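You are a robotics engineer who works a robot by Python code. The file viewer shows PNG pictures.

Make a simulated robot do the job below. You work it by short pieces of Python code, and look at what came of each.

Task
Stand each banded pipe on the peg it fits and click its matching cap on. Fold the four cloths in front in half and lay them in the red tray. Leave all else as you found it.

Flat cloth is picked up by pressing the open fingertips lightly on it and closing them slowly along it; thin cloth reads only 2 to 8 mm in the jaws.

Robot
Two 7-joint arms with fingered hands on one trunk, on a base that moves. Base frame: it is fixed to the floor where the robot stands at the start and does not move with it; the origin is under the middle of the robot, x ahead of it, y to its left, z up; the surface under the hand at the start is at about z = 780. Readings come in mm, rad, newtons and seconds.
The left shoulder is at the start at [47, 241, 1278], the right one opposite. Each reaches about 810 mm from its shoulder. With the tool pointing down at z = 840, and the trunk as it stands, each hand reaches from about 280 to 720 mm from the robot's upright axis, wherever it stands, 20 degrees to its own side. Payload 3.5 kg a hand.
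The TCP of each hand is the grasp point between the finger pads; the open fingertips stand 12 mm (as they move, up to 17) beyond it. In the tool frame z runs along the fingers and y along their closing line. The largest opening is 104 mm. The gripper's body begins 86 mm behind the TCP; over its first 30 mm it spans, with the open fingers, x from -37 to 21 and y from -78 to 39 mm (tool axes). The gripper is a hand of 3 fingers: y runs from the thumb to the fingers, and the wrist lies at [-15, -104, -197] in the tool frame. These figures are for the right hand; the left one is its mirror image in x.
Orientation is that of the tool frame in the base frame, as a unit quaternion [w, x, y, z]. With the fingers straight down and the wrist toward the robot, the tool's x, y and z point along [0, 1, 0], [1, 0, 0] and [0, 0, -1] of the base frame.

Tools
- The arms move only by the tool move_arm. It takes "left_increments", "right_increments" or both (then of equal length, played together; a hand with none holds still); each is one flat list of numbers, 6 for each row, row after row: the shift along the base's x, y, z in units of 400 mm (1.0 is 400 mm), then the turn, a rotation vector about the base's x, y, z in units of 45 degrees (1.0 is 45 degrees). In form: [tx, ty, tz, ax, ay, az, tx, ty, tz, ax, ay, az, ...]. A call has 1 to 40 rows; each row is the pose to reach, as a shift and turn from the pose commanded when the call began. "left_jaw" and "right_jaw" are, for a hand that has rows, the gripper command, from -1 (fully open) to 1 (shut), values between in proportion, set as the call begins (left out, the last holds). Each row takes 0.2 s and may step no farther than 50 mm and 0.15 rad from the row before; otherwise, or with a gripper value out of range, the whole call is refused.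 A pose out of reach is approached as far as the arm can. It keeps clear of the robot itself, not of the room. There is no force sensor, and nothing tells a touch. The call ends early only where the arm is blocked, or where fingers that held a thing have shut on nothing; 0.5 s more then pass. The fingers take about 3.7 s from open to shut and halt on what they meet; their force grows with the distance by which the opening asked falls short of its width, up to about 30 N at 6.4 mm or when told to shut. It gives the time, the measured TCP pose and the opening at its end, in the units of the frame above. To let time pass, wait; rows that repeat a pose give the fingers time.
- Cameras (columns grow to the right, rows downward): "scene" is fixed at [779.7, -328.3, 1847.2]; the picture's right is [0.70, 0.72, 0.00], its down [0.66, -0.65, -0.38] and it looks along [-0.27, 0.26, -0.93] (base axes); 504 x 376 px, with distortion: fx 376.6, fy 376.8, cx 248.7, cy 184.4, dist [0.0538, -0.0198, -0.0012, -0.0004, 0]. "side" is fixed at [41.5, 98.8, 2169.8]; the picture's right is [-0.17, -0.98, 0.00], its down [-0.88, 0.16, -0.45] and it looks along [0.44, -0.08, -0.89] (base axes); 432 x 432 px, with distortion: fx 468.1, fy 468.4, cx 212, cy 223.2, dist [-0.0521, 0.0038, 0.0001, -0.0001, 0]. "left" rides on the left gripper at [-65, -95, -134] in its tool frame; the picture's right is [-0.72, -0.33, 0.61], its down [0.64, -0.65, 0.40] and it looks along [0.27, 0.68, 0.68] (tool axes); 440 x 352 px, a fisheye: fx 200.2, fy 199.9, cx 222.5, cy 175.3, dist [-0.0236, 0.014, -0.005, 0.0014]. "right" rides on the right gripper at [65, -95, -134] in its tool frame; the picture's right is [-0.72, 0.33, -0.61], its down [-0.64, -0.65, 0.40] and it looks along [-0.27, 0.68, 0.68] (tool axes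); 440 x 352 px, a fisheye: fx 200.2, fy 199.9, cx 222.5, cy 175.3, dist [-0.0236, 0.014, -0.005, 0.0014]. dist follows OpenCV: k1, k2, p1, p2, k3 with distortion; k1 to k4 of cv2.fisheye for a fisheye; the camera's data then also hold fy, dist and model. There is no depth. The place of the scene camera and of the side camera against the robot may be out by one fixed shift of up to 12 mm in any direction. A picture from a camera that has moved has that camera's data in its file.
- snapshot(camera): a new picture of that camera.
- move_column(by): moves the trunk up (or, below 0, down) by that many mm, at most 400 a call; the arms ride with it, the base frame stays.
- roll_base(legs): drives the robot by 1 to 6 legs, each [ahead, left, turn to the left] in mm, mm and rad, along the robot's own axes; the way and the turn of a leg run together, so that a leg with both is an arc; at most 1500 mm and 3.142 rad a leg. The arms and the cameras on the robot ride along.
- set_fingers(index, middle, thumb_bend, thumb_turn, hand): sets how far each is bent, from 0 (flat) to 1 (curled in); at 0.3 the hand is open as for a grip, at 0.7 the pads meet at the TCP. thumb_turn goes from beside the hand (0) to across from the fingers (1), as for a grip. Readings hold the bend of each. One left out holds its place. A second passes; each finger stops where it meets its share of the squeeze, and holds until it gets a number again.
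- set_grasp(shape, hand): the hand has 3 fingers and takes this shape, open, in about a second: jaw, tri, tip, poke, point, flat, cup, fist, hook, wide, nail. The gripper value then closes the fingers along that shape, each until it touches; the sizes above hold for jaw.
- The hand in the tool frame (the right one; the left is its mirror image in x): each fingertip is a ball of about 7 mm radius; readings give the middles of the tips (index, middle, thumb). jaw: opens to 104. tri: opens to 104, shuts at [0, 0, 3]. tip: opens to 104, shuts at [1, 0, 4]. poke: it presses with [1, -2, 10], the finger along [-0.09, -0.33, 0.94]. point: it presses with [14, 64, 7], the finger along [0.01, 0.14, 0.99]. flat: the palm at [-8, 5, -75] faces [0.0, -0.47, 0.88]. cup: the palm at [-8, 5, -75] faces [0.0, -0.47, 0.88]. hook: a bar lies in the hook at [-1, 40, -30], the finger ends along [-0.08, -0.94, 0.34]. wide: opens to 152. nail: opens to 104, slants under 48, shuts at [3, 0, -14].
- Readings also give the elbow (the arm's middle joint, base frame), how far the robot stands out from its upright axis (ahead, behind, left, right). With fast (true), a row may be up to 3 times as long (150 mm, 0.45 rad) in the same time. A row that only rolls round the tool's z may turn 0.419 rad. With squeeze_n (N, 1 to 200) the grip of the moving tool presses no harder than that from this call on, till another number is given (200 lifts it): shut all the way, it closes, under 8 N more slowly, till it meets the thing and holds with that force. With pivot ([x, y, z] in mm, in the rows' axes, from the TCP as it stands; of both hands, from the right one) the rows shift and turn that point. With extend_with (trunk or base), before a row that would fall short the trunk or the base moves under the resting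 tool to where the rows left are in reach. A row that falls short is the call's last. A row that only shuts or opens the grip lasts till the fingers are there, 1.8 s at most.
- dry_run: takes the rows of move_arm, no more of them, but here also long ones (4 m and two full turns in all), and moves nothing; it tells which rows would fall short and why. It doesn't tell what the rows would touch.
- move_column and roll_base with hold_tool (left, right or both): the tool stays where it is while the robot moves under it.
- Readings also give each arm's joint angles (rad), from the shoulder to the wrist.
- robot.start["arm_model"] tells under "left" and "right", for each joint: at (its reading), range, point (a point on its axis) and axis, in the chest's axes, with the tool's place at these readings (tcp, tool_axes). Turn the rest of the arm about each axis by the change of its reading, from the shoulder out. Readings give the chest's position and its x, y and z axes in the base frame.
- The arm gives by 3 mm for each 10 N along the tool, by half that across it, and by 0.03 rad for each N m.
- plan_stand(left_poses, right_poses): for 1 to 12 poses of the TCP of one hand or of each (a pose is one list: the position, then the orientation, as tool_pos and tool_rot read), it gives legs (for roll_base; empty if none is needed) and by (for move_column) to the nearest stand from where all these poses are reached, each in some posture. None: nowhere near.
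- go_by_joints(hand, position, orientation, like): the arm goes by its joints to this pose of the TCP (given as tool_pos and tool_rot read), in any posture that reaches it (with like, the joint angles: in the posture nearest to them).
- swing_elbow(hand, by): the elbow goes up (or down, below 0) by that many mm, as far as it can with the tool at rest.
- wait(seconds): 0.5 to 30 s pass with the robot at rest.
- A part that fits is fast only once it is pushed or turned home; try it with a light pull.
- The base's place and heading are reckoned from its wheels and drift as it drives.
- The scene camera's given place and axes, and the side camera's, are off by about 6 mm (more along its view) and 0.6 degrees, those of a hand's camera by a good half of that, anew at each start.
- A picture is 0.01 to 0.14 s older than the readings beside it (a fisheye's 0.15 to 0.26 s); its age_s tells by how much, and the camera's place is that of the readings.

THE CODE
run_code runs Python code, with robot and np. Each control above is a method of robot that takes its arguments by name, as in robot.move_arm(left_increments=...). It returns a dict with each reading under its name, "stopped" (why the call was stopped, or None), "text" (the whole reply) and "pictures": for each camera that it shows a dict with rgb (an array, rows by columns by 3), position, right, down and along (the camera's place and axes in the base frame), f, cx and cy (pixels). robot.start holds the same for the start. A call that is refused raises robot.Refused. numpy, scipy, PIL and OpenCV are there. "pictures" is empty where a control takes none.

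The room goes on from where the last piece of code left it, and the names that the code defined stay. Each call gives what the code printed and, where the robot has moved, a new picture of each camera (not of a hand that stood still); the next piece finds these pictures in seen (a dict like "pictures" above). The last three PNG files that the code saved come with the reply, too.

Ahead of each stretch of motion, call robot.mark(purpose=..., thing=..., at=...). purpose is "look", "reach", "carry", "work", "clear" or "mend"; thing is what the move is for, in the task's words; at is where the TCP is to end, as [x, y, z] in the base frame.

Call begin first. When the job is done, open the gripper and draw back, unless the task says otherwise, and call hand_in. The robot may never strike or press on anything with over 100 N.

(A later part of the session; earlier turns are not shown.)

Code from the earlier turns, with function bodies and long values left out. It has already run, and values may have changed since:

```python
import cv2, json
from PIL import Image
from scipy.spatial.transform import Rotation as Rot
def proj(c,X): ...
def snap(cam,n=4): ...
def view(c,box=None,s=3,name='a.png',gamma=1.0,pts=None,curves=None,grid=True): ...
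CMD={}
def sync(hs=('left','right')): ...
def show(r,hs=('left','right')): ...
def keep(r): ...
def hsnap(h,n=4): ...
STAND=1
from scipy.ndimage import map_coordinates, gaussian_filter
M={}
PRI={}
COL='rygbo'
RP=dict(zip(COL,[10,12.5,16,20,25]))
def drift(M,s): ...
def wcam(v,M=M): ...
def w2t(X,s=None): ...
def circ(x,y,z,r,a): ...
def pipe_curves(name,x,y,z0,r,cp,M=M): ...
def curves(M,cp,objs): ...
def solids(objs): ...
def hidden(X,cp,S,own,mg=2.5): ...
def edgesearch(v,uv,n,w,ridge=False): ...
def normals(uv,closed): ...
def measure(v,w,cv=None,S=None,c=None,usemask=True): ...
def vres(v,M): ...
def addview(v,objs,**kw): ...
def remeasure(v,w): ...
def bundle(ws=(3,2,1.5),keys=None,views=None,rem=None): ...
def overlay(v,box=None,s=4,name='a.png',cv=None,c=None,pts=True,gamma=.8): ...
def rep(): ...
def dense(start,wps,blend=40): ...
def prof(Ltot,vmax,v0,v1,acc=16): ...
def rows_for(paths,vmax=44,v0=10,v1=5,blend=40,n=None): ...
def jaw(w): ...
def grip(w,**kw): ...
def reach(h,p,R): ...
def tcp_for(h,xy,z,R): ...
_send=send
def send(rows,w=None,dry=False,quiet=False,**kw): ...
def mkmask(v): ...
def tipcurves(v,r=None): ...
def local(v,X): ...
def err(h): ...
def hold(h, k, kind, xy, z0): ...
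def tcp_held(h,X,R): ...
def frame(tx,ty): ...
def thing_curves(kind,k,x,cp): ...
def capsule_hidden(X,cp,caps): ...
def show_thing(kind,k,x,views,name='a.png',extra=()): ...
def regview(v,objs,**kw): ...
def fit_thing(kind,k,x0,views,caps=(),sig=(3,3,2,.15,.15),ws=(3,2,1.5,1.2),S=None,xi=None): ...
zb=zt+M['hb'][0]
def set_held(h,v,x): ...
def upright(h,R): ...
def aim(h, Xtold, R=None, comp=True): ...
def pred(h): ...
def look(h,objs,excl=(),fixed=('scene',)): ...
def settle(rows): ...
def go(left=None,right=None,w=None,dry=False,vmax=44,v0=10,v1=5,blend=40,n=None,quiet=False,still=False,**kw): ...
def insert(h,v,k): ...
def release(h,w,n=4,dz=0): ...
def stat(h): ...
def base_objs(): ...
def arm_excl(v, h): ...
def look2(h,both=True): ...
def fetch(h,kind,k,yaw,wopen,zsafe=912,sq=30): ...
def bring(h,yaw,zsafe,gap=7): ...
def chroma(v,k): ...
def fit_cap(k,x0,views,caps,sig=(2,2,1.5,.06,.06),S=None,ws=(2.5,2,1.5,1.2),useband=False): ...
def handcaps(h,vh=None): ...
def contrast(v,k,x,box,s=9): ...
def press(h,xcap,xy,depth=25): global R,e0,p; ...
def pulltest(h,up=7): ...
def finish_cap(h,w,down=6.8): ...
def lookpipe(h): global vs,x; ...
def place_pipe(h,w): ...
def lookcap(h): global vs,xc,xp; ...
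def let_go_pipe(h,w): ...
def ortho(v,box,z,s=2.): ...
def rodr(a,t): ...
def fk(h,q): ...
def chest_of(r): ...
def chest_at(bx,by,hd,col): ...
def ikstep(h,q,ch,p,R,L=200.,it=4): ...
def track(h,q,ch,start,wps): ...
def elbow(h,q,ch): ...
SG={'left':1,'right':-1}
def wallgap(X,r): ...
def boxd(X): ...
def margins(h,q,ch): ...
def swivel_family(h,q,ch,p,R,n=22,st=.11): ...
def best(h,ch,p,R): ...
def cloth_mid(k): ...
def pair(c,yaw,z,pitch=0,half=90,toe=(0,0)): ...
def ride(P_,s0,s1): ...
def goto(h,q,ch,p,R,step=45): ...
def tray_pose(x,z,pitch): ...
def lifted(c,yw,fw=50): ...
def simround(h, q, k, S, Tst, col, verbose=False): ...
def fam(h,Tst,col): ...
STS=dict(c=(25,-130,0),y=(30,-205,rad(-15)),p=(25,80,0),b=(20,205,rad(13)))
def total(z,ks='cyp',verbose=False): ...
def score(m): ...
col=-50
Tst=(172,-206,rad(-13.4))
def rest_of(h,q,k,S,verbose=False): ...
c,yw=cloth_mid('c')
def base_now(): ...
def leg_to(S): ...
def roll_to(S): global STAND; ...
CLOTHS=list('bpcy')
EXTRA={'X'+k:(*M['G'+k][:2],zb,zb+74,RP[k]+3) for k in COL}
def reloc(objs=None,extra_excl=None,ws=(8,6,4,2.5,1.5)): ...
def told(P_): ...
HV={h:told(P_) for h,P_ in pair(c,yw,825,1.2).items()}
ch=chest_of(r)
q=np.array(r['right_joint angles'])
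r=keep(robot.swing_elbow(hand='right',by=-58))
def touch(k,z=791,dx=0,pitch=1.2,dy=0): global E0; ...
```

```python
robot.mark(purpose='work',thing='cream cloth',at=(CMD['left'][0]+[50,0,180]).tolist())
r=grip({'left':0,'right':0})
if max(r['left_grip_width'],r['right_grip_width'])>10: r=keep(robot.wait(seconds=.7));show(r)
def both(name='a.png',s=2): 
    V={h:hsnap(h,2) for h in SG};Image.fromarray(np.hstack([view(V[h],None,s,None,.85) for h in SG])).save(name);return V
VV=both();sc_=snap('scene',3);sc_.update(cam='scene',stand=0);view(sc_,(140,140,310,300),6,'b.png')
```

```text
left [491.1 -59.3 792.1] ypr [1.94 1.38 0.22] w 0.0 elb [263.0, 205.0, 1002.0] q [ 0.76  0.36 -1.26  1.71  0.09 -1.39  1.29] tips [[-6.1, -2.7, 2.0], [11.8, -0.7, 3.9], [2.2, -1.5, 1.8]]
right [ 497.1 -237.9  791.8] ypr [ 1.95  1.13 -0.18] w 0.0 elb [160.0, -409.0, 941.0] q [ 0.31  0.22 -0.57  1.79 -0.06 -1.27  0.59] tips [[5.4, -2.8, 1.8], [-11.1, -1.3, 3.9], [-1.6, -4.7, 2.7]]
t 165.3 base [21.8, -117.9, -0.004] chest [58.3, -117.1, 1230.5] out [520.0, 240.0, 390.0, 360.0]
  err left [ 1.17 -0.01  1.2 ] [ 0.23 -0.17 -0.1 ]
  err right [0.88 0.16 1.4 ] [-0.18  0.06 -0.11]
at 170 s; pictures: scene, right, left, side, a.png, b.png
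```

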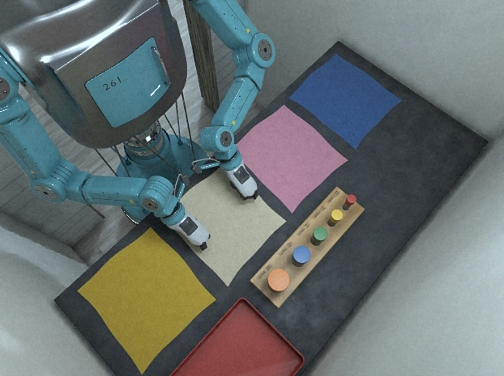

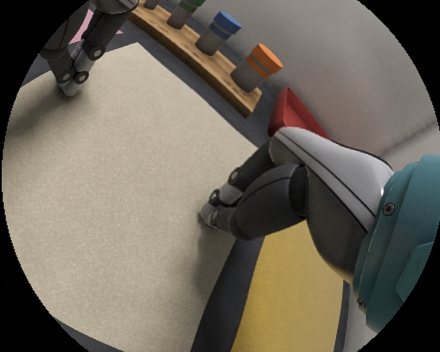

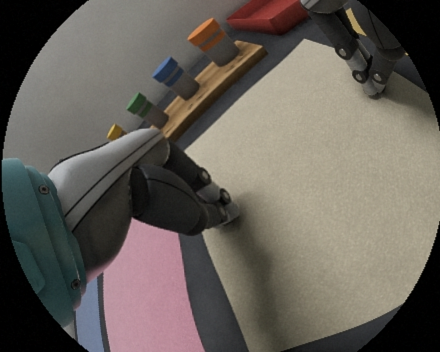

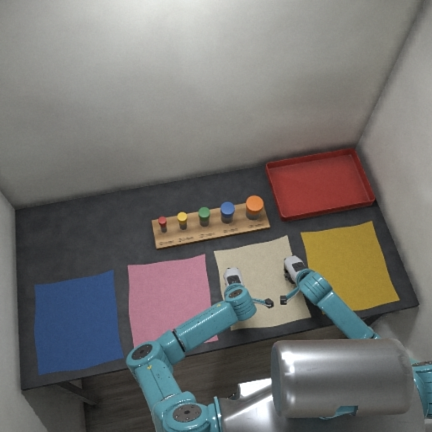

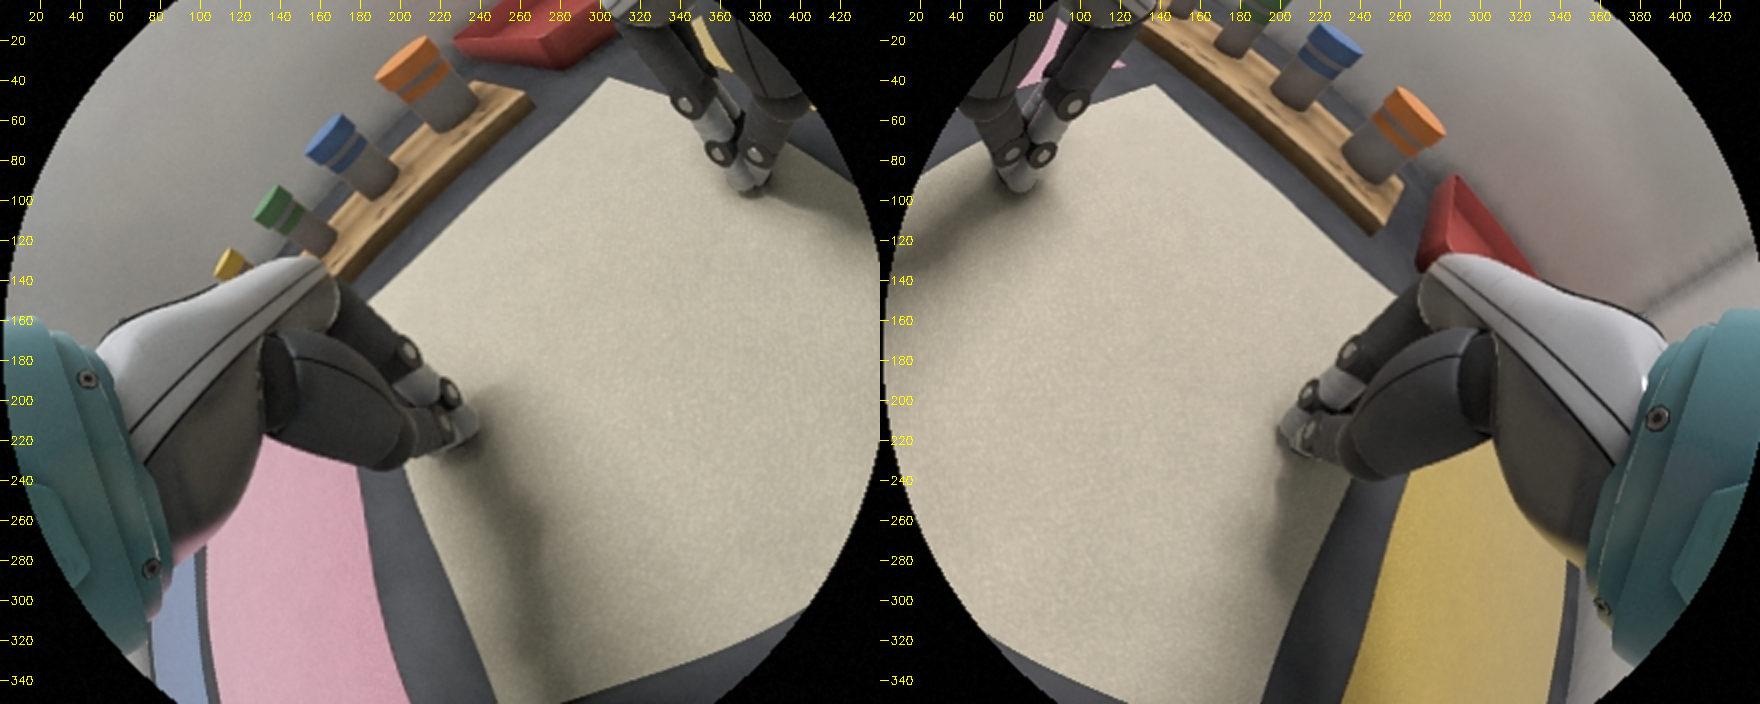

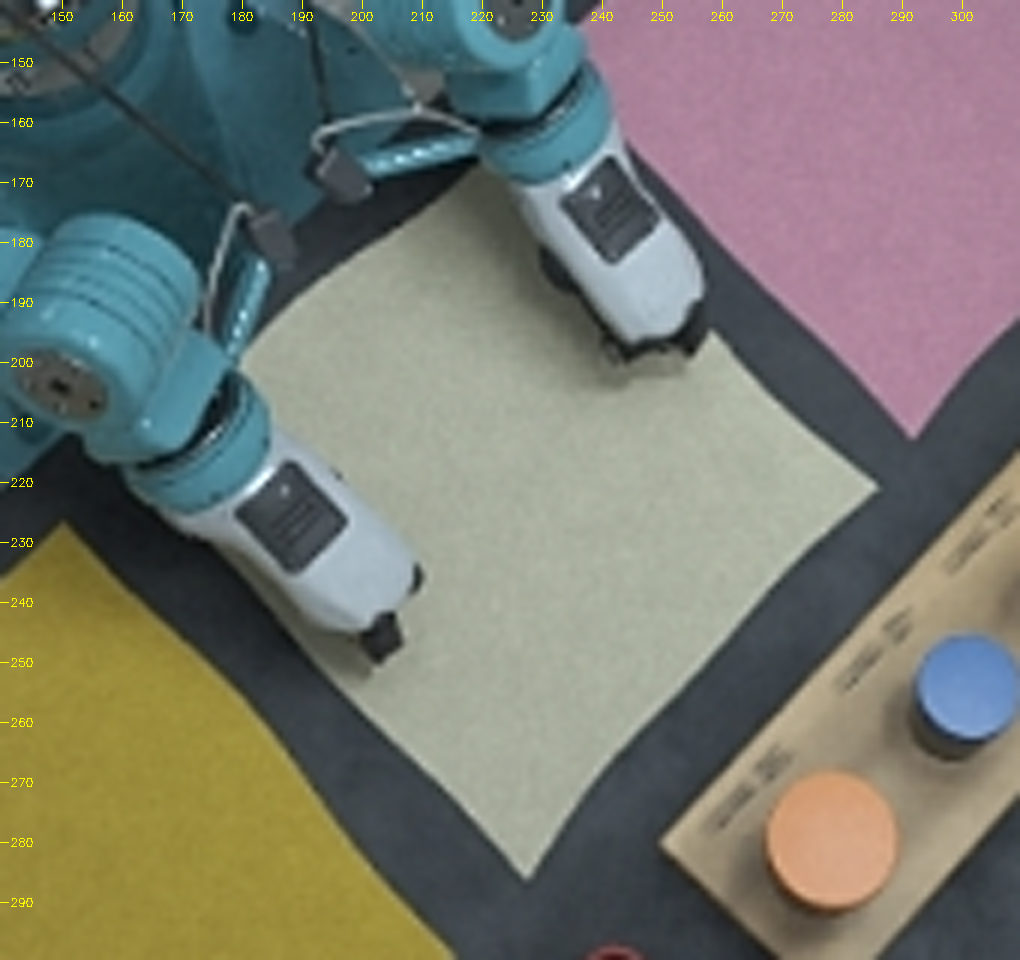

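```python
print(r['text'])
ims=[]
for h in SG:
    VV[h]['objs']=['Kc','board'];ims.append(overlay(VV[h],None,2,None))
Image.fromarray(np.hstack(ims)).save('a.png')
Image.fromarray(np.vstack([np.hstack([view(VV['left'],(335,40,415,120),9,None,.7),view(VV['right'],(30,40,110,120),9,None,.7)]),np.hstack([view(VV['left'],(185,170,265,250),9,None,.7),view(VV['right'],(175,170,255,250),9,None,.7)])])).save('b.png')
```

```text
time_s: 165.3
left_tool_pos: [491.1, -59.3, 792.1]
left_tool_rot: [0.007, 0.695, 0.719, 0.01]
left_grip_width: 0.0
left_shape: jaw
left_bend: [0.72, 0.72, 0.7, 1.0]
left_fingertips: [[-6.1, -2.7, 2.0], [11.8, -0.7, 3.9], [2.2, -1.5, 1.8]]
left_joint angles: [0.759, 0.365, -1.258, 1.714, 0.087, -1.386, 1.288]
left_elbow: [263.0, 205.0, 1002.0]
right_tool_pos: [497.1, -237.9, 791.8]
right_tool_rot: [0.008, 0.695, 0.719, 0.006]
right_grip_width: 0.0
right_shape: jaw
right_bend: [0.72, 0.72, 0.72, 1.0]
right_fingertips: [[5.4, -2.8, 1.8], [-11.1, -1.3, 3.9], [-1.6, -4.7, 2.7]]
right_joint angles: [0.307, 0.223, -0.572, 1.794, -0.065, -1.274, 0.593]
right_elbow: [160.0, -409.0, 941.0]
left joints allow a turn about the tool's z of: [1.222, -2.094]
right joints allow a turn about the tool's z of: [0.698, -2.793]
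trunk travel left (down, up): [-325.0, 429.0]
robot x, y, heading: [21.8, -117.9, -0.004]
stands out: [520.0, 240.0, 390.0, 360.0]
chest position: [58.3, -117.1, 1230.5]
chest axes: [[0.9941, -0.0032, -0.1082], [0.0033, 1.0, 0.0001], [0.1082, -0.0004, 0.9941]]
at 170 s; pictures: a.png, b.png
```

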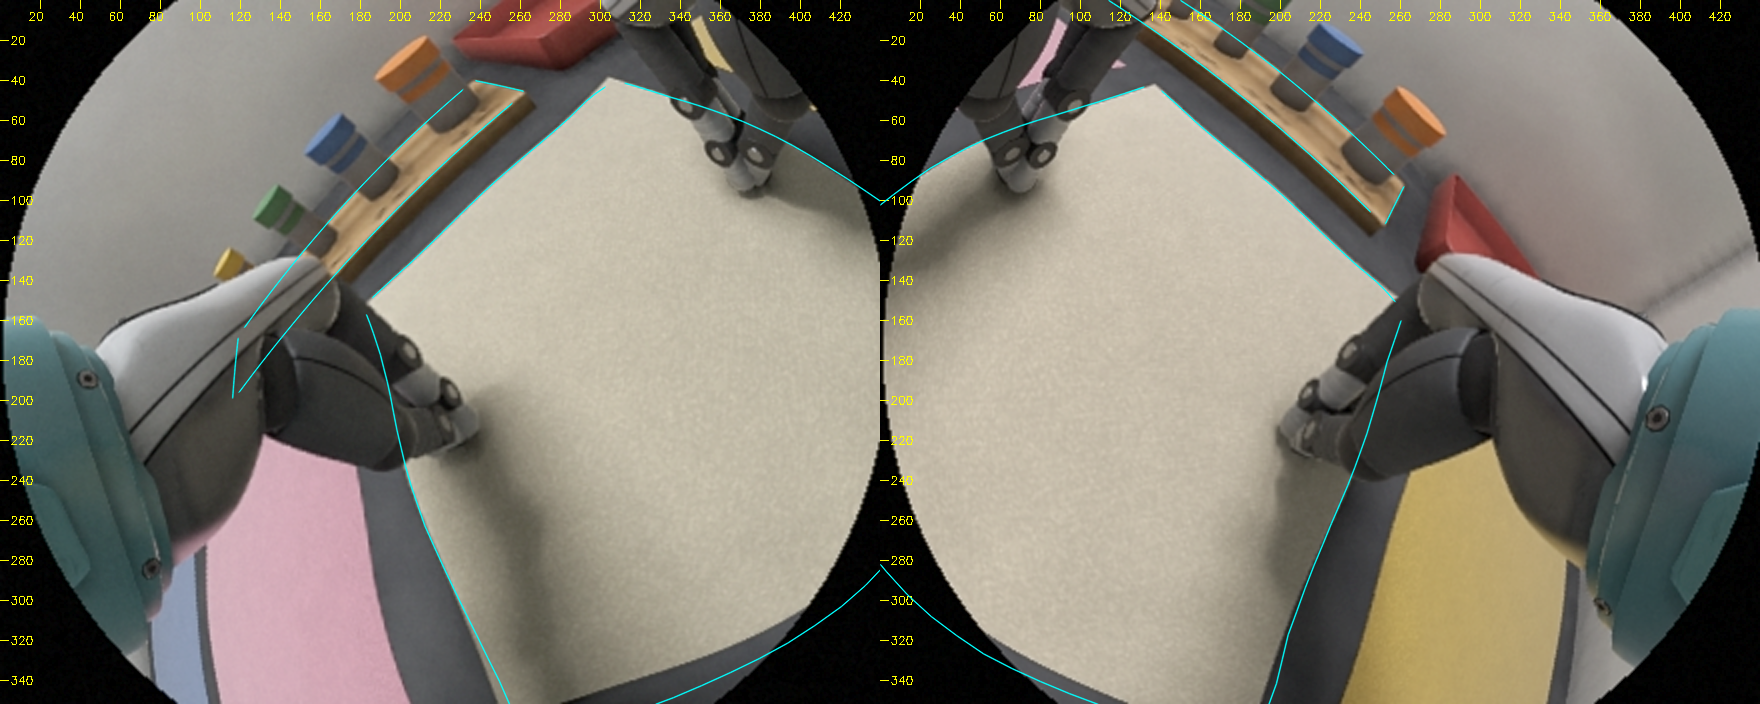

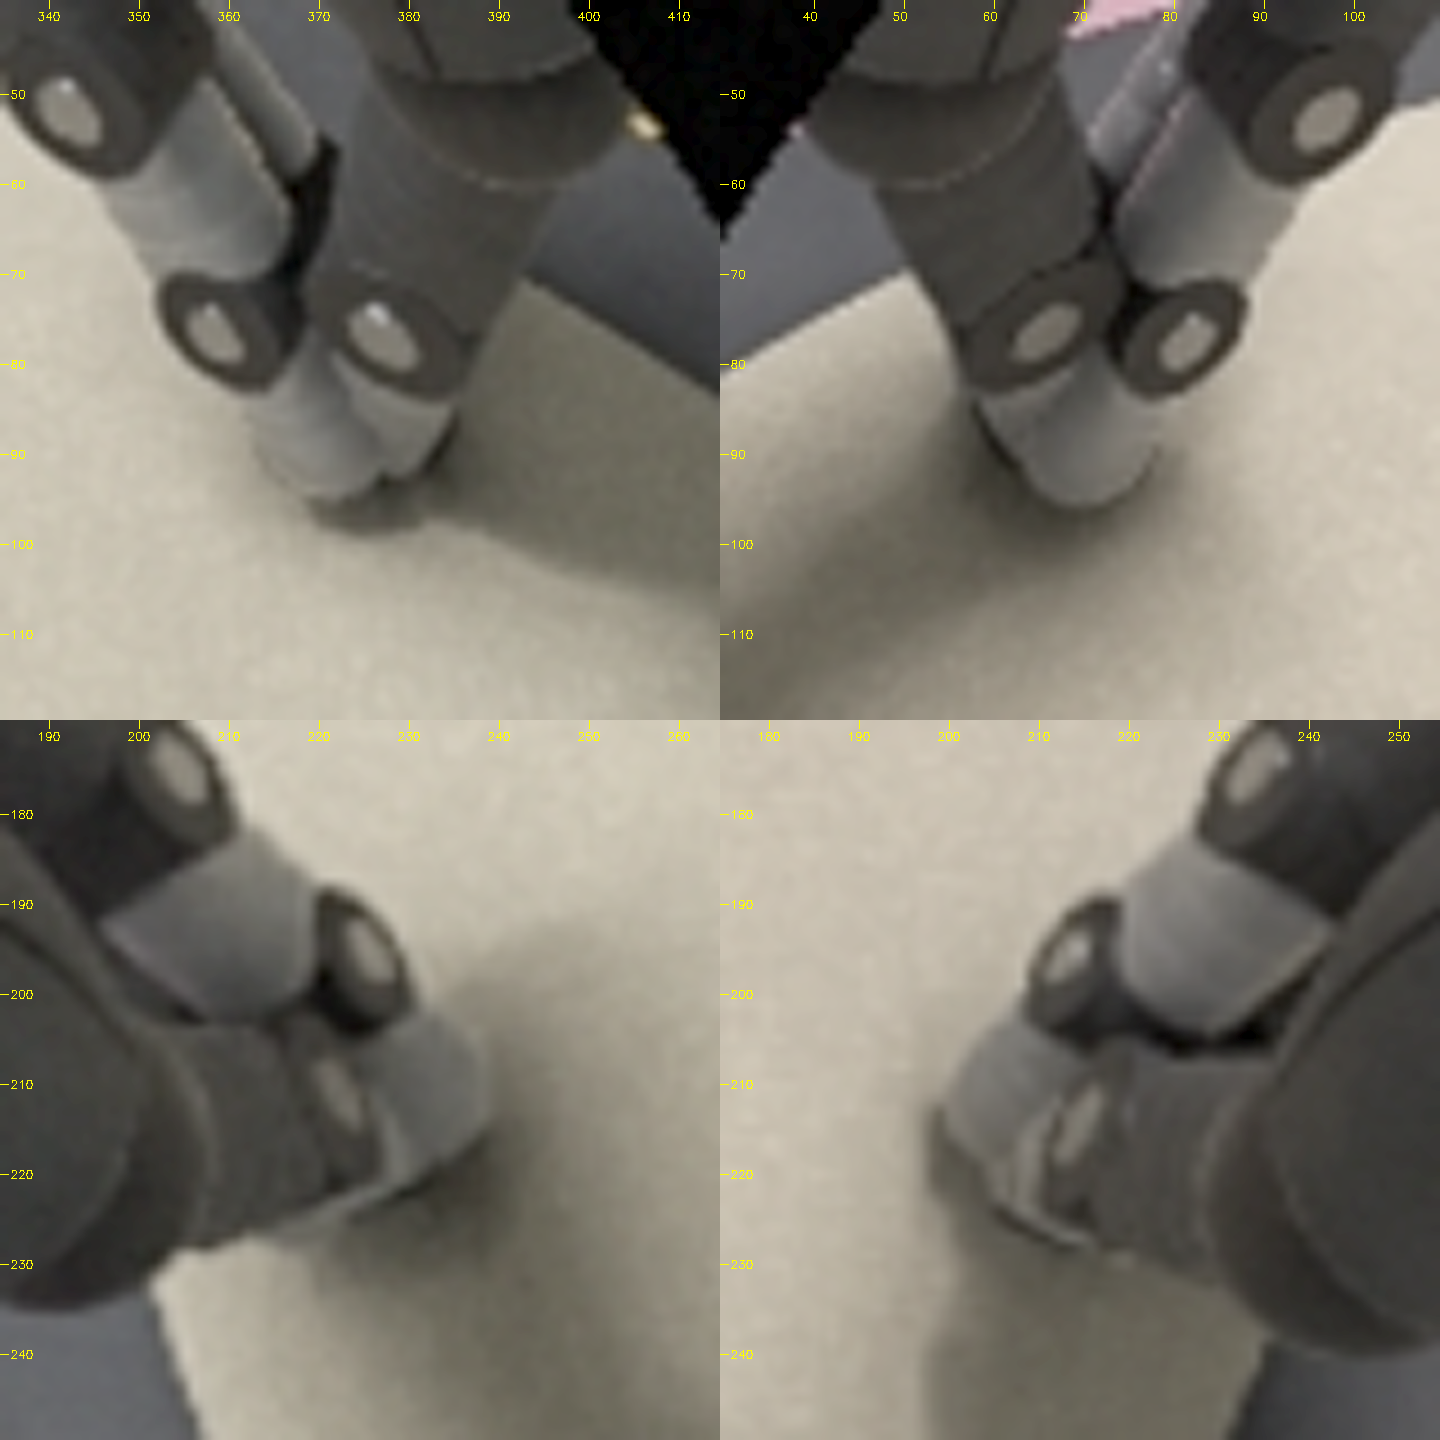

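```python
def rel(d,**kw): return go(**{h:[(CMD[h][0]+d,CMD[h][1])] for h in SG},**kw)
r=rel([0,0,16],vmax=6,v0=4,v1=3)
VV=both()
Image.fromarray(np.hstack([view(VV['left'],(320,30,430,140),7,None,.7),view(VV['right'],(15,30,125,140),7,None,.7)])).save('b.png')
```

```text
left [491.4 -59.  806.8] ypr [1.94 1.3  0.14] w 0.0 elb [269.0, 208.0, 1007.0] q [ 0.79  0.38 -1.26  1.76  0.12 -1.43  1.29] tips [[-6.9, 3.1, 3.7], [11.8, 4.5, 3.3], [1.9, -4.4, 3.1]]
right [ 496.9 -238.3  807.4] ypr [ 1.95  1.21 -0.26] w 0.0 elb [163.0, -410.0, 942.0] q [ 0.32  0.22 -0.56  1.84 -0.05 -1.33  0.58] tips [[6.4, 4.2, 3.6], [-11.8, 3.3, 3.9], [-0.8, -7.2, 1.6]]
t 173.1 base [21.8, -117.9, -0.004] chest [58.7, -117.1, 1230.3] out [520.0, 240.0, 390.0, 360.0]
  err left [ 1.47  0.29 -0.1 ] [ 0.14 -0.09 -0.1 ]
  err right [ 0.68 -0.24  1.  ] [-0.26 -0.02 -0.11]
at 173 s; pictures: scene, right, left, side, a.png, b.png
```

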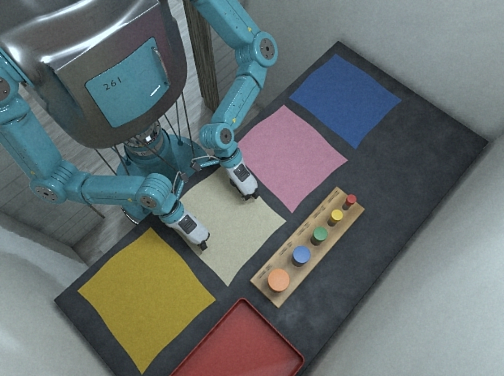

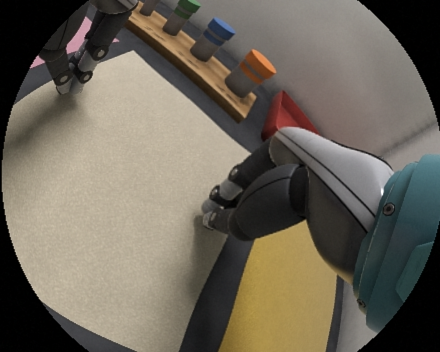

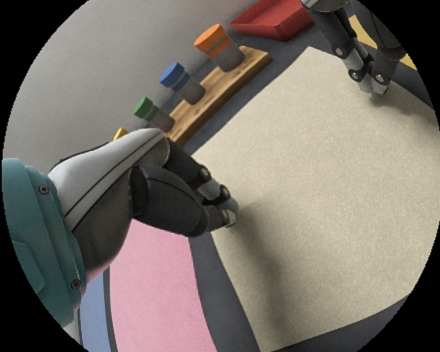

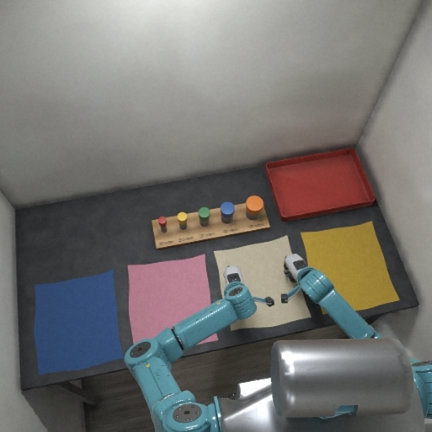

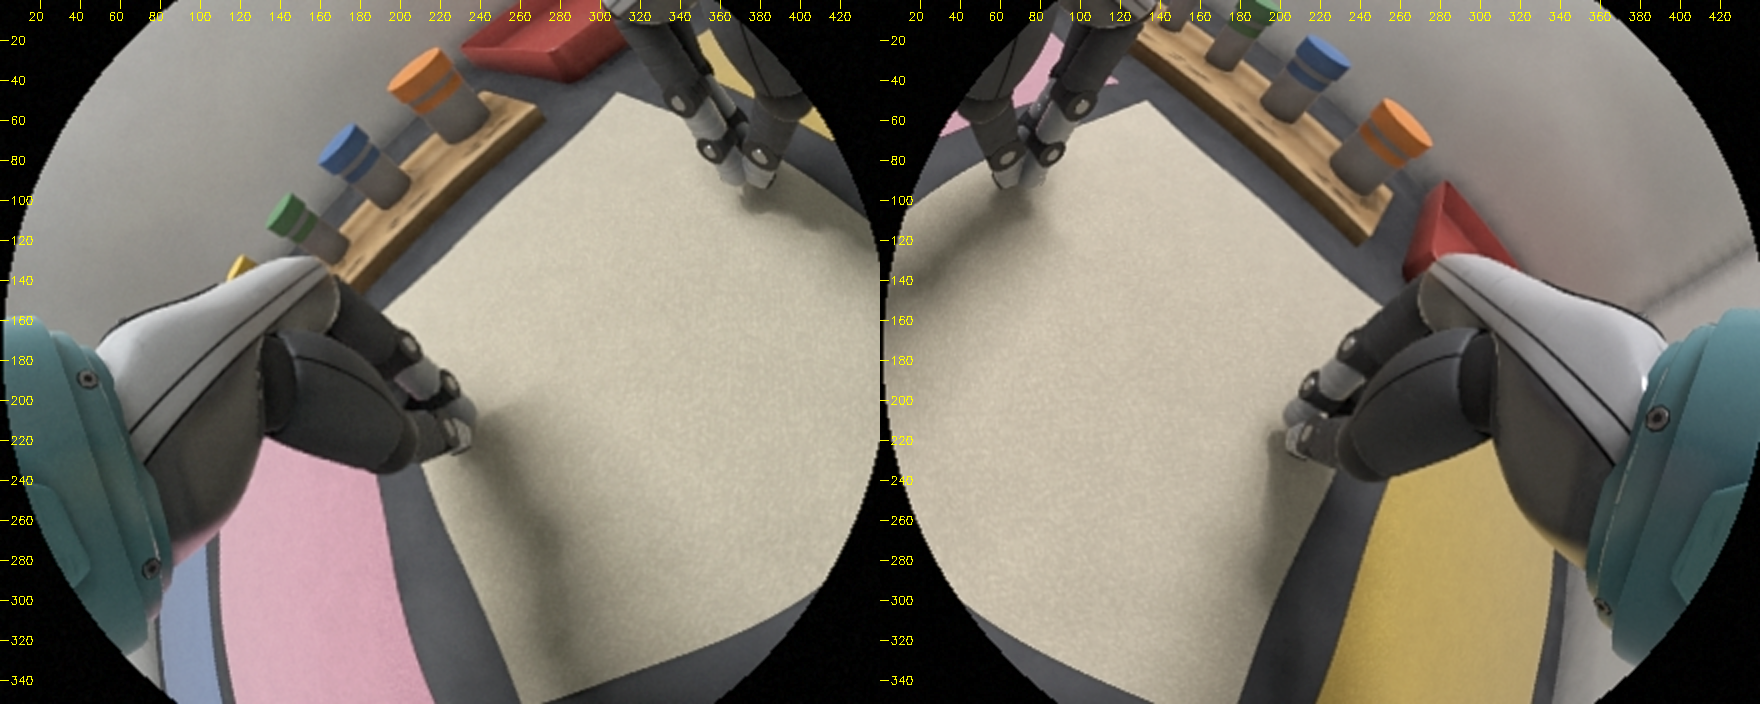

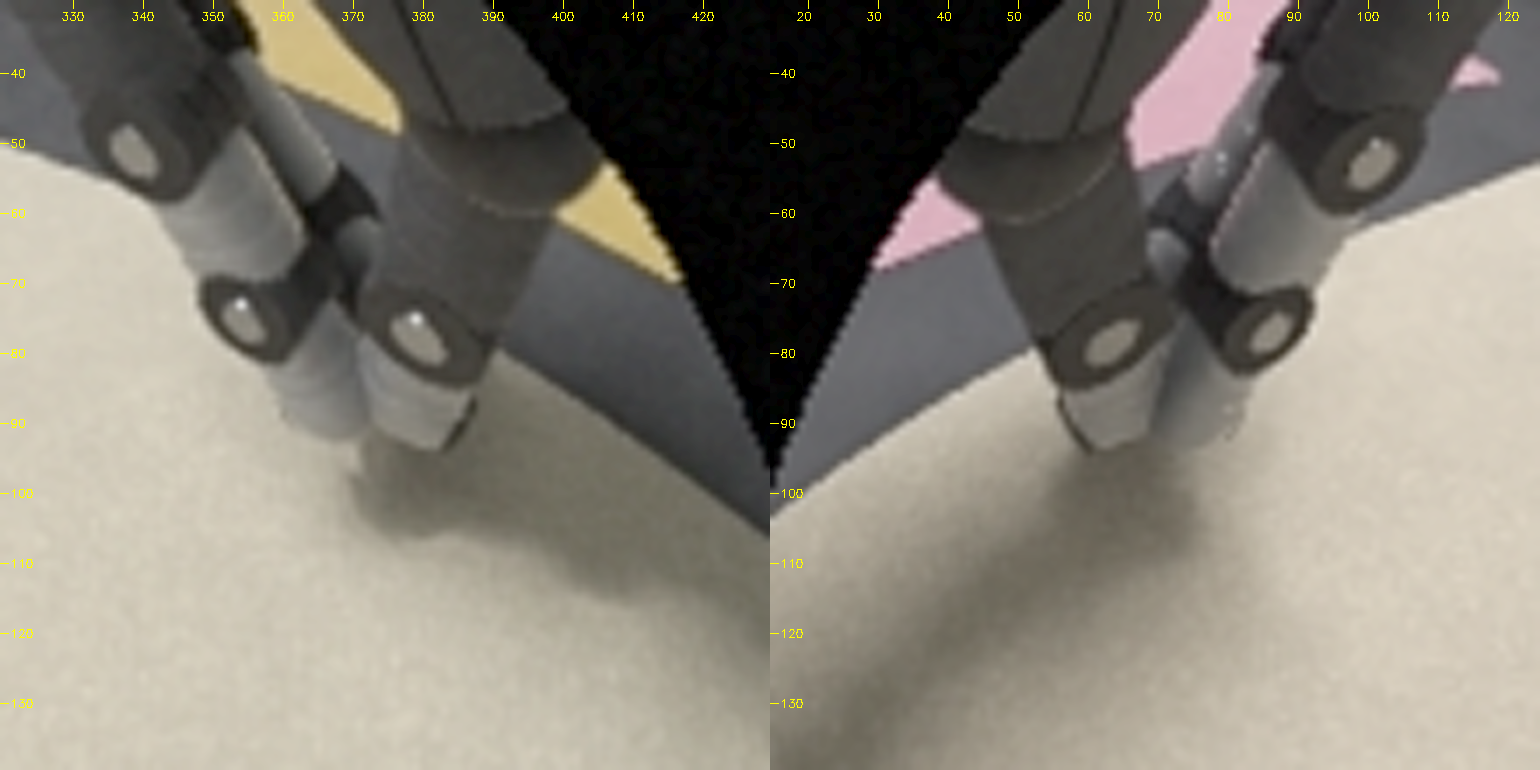

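```python
robot.mark(purpose='mend',thing='cream cloth',at=(CMD['left'][0]-[0,0,16]).tolist())
r=grip({'left':104,'right':104})
if min(r['left_grip_width'],r['right_grip_width'])<98: r=keep(robot.wait(seconds=1.5));show(r)
def refit_cloth(k):
    vv=[]
    for h,o in(('left','right'),('right','left')):
        v=hsnap(h,2);addview(v,['K'+k,'board'],excl=arm_excl(v,o),extra=dict(EXTRA));vv.append(v)
    s=snap('scene',3);s.update(cam='scene',stand=0);addview(s,['K'+k],excl=arm_excl(s,'left')+arm_excl(s,'right'));vv.append(s)
    old=M['K'+k].copy();PRI['K'+k]=(old.copy(),np.ones(8)*5);bundle((7,4,2,1.5),keys=['K'+k],views=vv);print((M['K'+k]-old).reshape(4,2),cloth_mid(k))
    Image.fromarray(np.hstack([overlay(v,None,2,None) for v in vv[:2]])).save('a.png')
refit_cloth('c')
```

```text
left [491.4 -58.8 806.8] ypr [1.94 1.3  0.14] w 101.5 elb [269.0, 208.0, 1007.0] q [ 0.79  0.38 -1.26  1.76  0.12 -1.43  1.29] tips [[-5.8, 57.4, 3.7], [10.5, 58.5, 3.7], [0.2, -59.5, 2.5]]
right [ 496.9 -238.1  807.2] ypr [ 1.95  1.21 -0.26] w 99.7 elb [163.0, -410.0, 942.0] q [ 0.32  0.22 -0.56  1.84 -0.05 -1.33  0.58] tips [[6.1, 58.9, 1.7], [-11.0, 58.7, 3.7], [-1.2, -61.2, 1.1]]
t 174.5 base [21.8, -117.9, -0.004] chest [58.7, -117.1, 1230.3] out [550.0, 240.0, 390.0, 360.0]
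  err left [ 1.47  0.49 -0.1 ] [ 0.14 -0.09 -0.1 ]
  err right [ 0.68 -0.04  0.8 ] [-0.26 -0.02 -0.11]
median res px [0.08, 0.09, 0.07]
[[ 2.16  3.17]
 [-0.7  -1.57]
 [ 1.51 -1.54]
 [ 4.53  3.65]] (array([ 493.84, -145.64]), np.float64(2.6622474834402667))
at 174 s; pictures: scene, right, left, side, a.png
```

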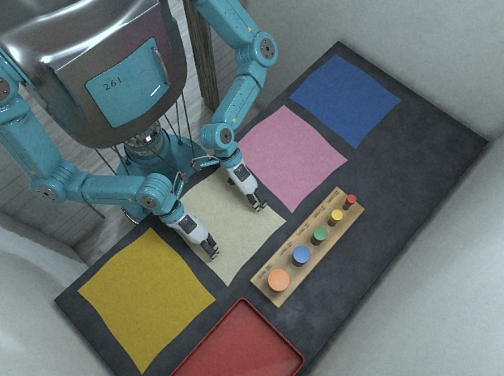

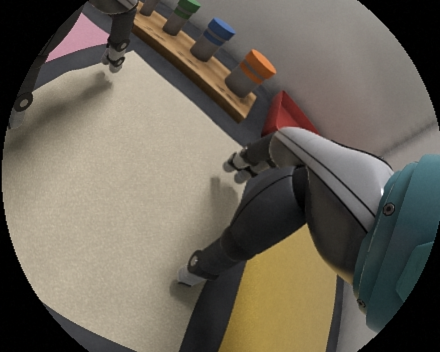

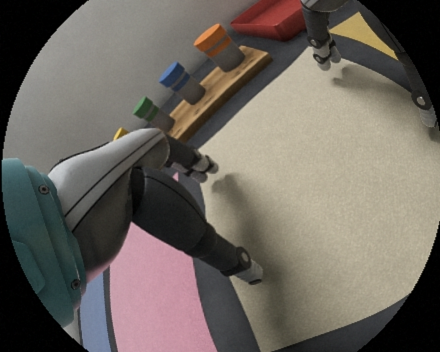

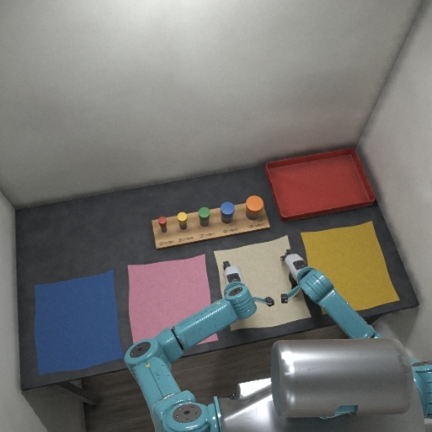

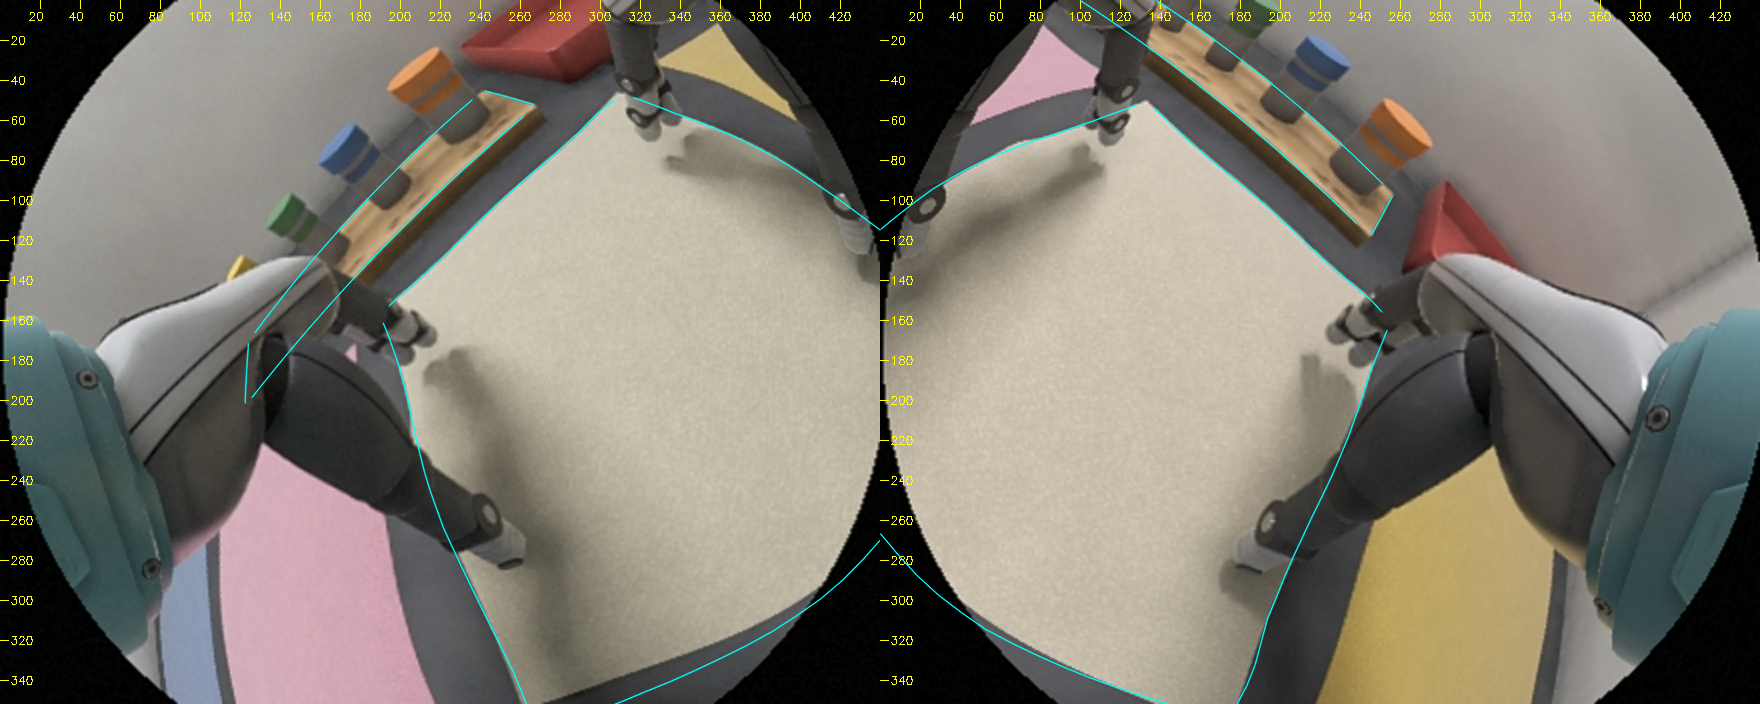

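```python
touch('c',z=790.3,dx=1.8)
r=grip({'left':72,'right':72})
VV=both();sc_=snap('scene',3);view(sc_,(140,140,310,300),6,'b.png')
```

```text
left [493.5 -57.8 791. ] ypr [2.51 1.3  0.13] w 102.4 elb [265.0, 205.0, 1003.0] q [ 0.77  0.36 -1.26  1.7   0.09 -1.38  1.3 ] tips [[-5.8, 57.4, 3.7], [10.5, 58.5, 3.7], [0.2, -59.5, 2.5]]
right [ 501.9 -237.9  790.7] ypr [ 2.43  1.13 -0.19] w 98.3 elb [163.0, -409.0, 942.0] q [ 0.32  0.22 -0.57  1.78 -0.05 -1.26  0.58] tips [[6.4, 59.7, 3.1], [-10.7, 58.8, 4.9], [0.7, -60.2, 1.2]]
t 175.7 base [21.8, -117.9, -0.004] chest [58.7, -117.1, 1230.4] out [560.0, 240.0, 390.0, 360.0]
  err left [1.58 0.57 0.6 ] [ 0.14 -0.09 -0.06]
  err right [ 1.1  -0.24  1.2 ] [-0.19  0.06 -0.15]
give left [0.11 0.08 0.7 ]
give right [ 0.41 -0.21  0.4 ]
!! ['stopped in row 1 (left hand): the held thing left the tool; the commanded pose is now the measured one'] stopped in row 1 (left hand): the held thing left the tool; the commanded pose is now the measured one
STOPPED stopped in row 1 (left hand): the held thing left the tool; the commanded pose is now the measured one
left [495.1 -57.5 792.8] ypr [2.51 1.3  0.13] w 76.1 elb [266.0, 205.0, 1004.0] q [ 0.77  0.36 -1.26  1.7   0.1  -1.39  1.3 ] tips [[-6.2, 43.4, 5.2], [10.9, 43.2, 3.7], [0.0, -55.0, 0.9]]
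right [ 502.9 -237.2  793.3] ypr [2.43 0.89 0.06] w 75.1 elb [165.0, -408.0, 942.0] q [ 0.33  0.22 -0.57  1.78 -0.04 -1.27  0.58] tips [[6.0, 43.5, 3.5], [-11.8, 42.9, 3.6], [-0.6, -50.7, 1.7]]
t 177.5 base [21.8, -117.9, -0.004] chest [58.8, -117.1, 1230.2] out [560.0, 240.0, 390.0, 360.0]
  err left [3.18 0.87 2.4 ] [ 0.14 -0.09 -0.06]
  err right [2.1  0.46 3.8 ] [ 0.05  0.31 -0.15]
Traceback (most recent call last):
  File "code64", line 3, in <module>
    r=grip({'left':72,'right':72})
  File "code10", line 41, in grip
    def grip(w,**kw): return send({h:np.zeros((1,6)) for h in w},w,**kw)
                             ~~~~^^^^^^^^^^^^^^^^^^^^^^^^^^^^^^^^^^^^^^^
  File "code12", line 8, in send
    if r['stopped'] or 'short by' in r['text']: sync(tuple(rows)); raise RuntimeError('ended early: '+str(r['stopped']))
                                                                   ^^^^^^^^^^^^^^^^^^^^^^^^^^^^^^^^^^^^^^^^^^^^^^^^^^^^^
RuntimeError: ended early: stopped in row 1 (left hand): the held thing left the tool; the commanded pose is now the measured one
at 178 s; pictures: scene, right, left, side
```

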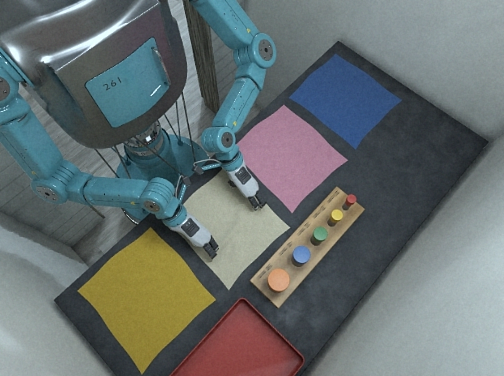

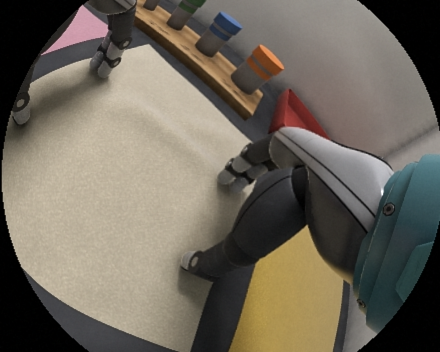

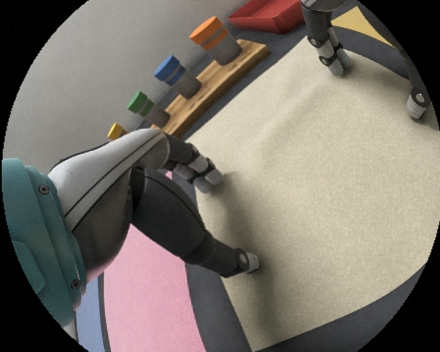

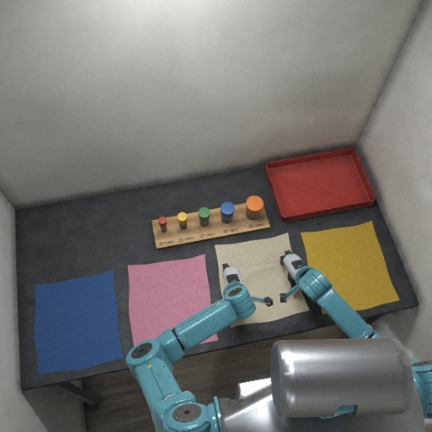

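```python
def clothlook(k,box=None):
    global VV,sc_,sd_
    VV={h:hsnap(h,2) for h in SG}
    for h in SG: VV[h]['objs']=['K'+k,'board']
    Image.fromarray(np.hstack([overlay(VV[h],None,2,None,gamma=1.3) for h in SG])).save('a.png')
    sc_=snap('scene',3);sc_.update(cam='scene',stand=0);sd_=snap('side',3);sd_.update(cam='side',stand=0)
    c,_=cloth_mid(k);box=box or (c[0]-180,c[0]+200,c[1]-170,c[1]+170);ims=[]
    for v in(sc_,sd_):
        im=ortho(v,box,781.5,2.2)
        for X in curves(M,np.zeros(3),['K'+k]).values(): cv2.polylines(im,[np.c_[(box[3]-X[:,1])*2.2,(box[1]-X[:,0])*2.2].round().astype(np.int32)],False,(0,255,255),1)
        ims.append(im)
    Image.fromarray(np.hstack(ims)).save('b.png')
clothlook('c')
```

```text
at 178 s; pictures: a.png, b.png
```

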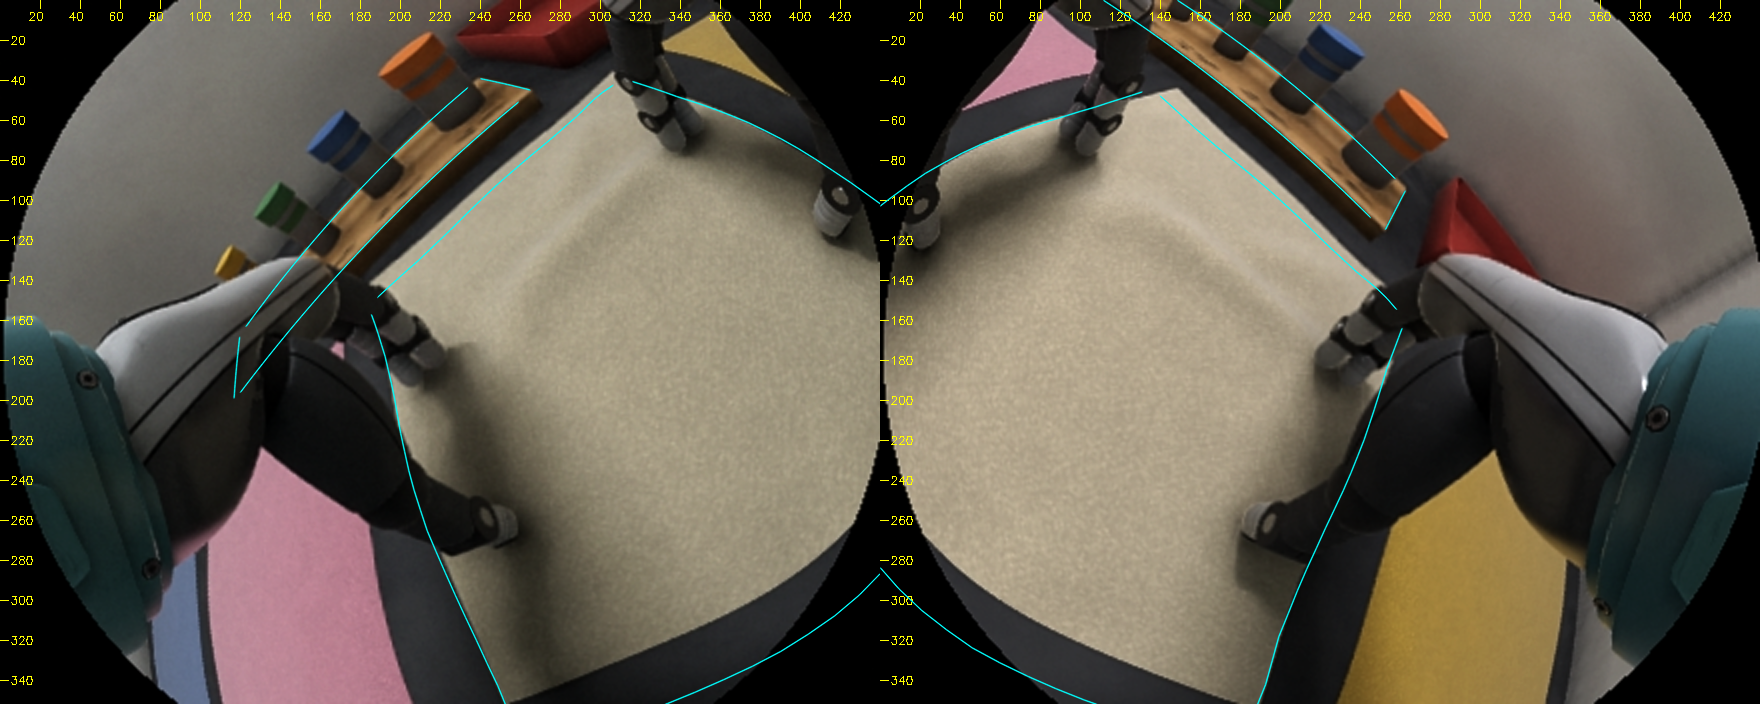

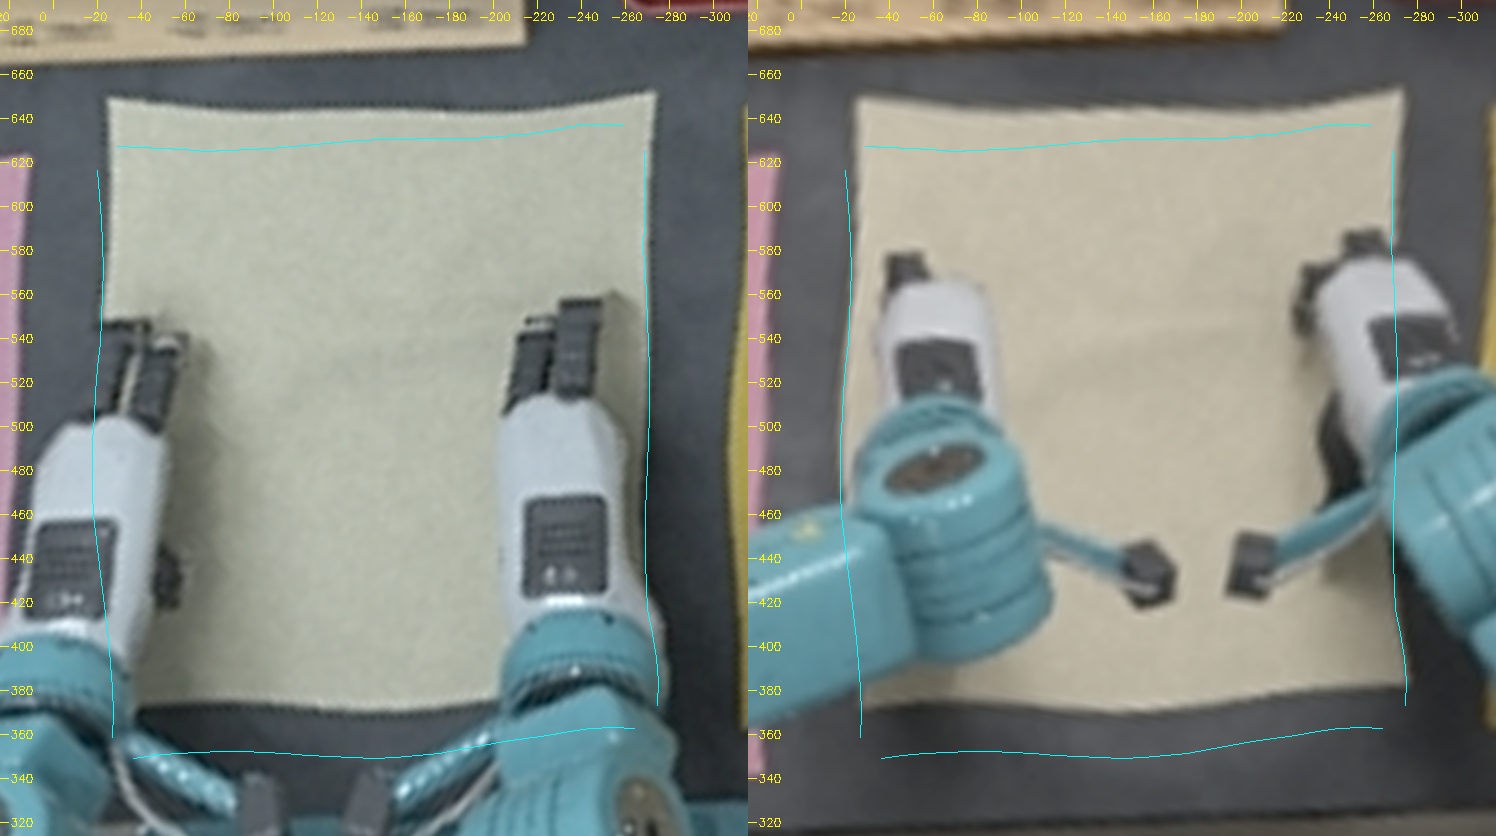

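```python
def edge_x(v,y,x0,x1,z=781.5):
    xs=np.arange(min(x0,x1),max(x0,x1),.25);c=wcam(v);uv=proj(c,np.c_[xs,np.full(len(xs),y),np.full(len(xs),z)]);m=mkmask({**v,'excl':v.get('excl',[])})
    ui=uv.round().astype(int);ok=(ui[:,0]>=0)&(ui[:,0]<m.shape[1])&(ui[:,1]>=0)&(ui[:,1]<m.shape[0]);ok[ok]=m[ui[ok,1],ui[ok,0]]>0
    I=np.stack([map_coordinates(v['f32'][...,i],[uv[:,1],uv[:,0]],order=1,mode='nearest') for i in range(3)],-1)
    from scipy.ndimage import gaussian_filter1d as g1,binary_erosion
    D=g1(I,6,axis=0,order=1)*4;sgn=1 if x0<x1 else -1   # x0 is off the cloth, x1 on it
    G=np.linalg.norm(D,axis=1)*(np.sign(D@CVEC)==sgn)*binary_erosion(ok,iterations=10,border_value=1);j=G.argmax()
    return xs[j] if G[j]>2.5 else np.nan
CV_={'c':np.array([1,1,.7]),'y':np.array([1,.8,-.5]),'p':np.array([1,.4,.7]),'b':np.array([-.4,.1,1])};CVEC=CV_['c']
def edges(k,ys,near,far,pr=True,w=26):
    global CVEC,VV
    CVEC=CV_[k];VV={h:hsnap(h,1) for h in SG};N=[];F=[]
    for h,o in(('left','right'),('right','left')):
        VV[h]['excl']=arm_excl(VV[h],o)[:1]
        N.append([edge_x(VV[h],y,near-w,near+w) for y in ys]);F.append([edge_x(VV[h],y,far+min(w,14),far-w-14) for y in ys])
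    import warnings;warnings.simplefilter('ignore')
    N=np.nanmean(N,0);F=np.nanmean(F,0)
    if pr: print('near',N,'far',F,'len',F-N,'mid',(F+N)/2)
    return N,F
YS=[-60,-100,-146,-190,-232]
sync();N0,F0=edges('c',YS,376,646)
_send_checked=send
def send(rows,w=None,dry=False,quiet=False,soft=False,**kw):
    if not soft: return _send_checked(rows,w,dry,quiet,**kw)
    r=_send(rows,w,False,quiet,**kw)
    if r['stopped']: sync(tuple(rows))
    return r
```

```text
near [375.   374.25 371.   375.25 381.25] far [646.75 644.75 645.62 644.12 646.5 ] len [271.75 270.5  274.62 268.88 265.25] mid [510.88 509.5  508.31 509.69 513.88]
at 178 s; pictures: none, as the robot has not moved
```

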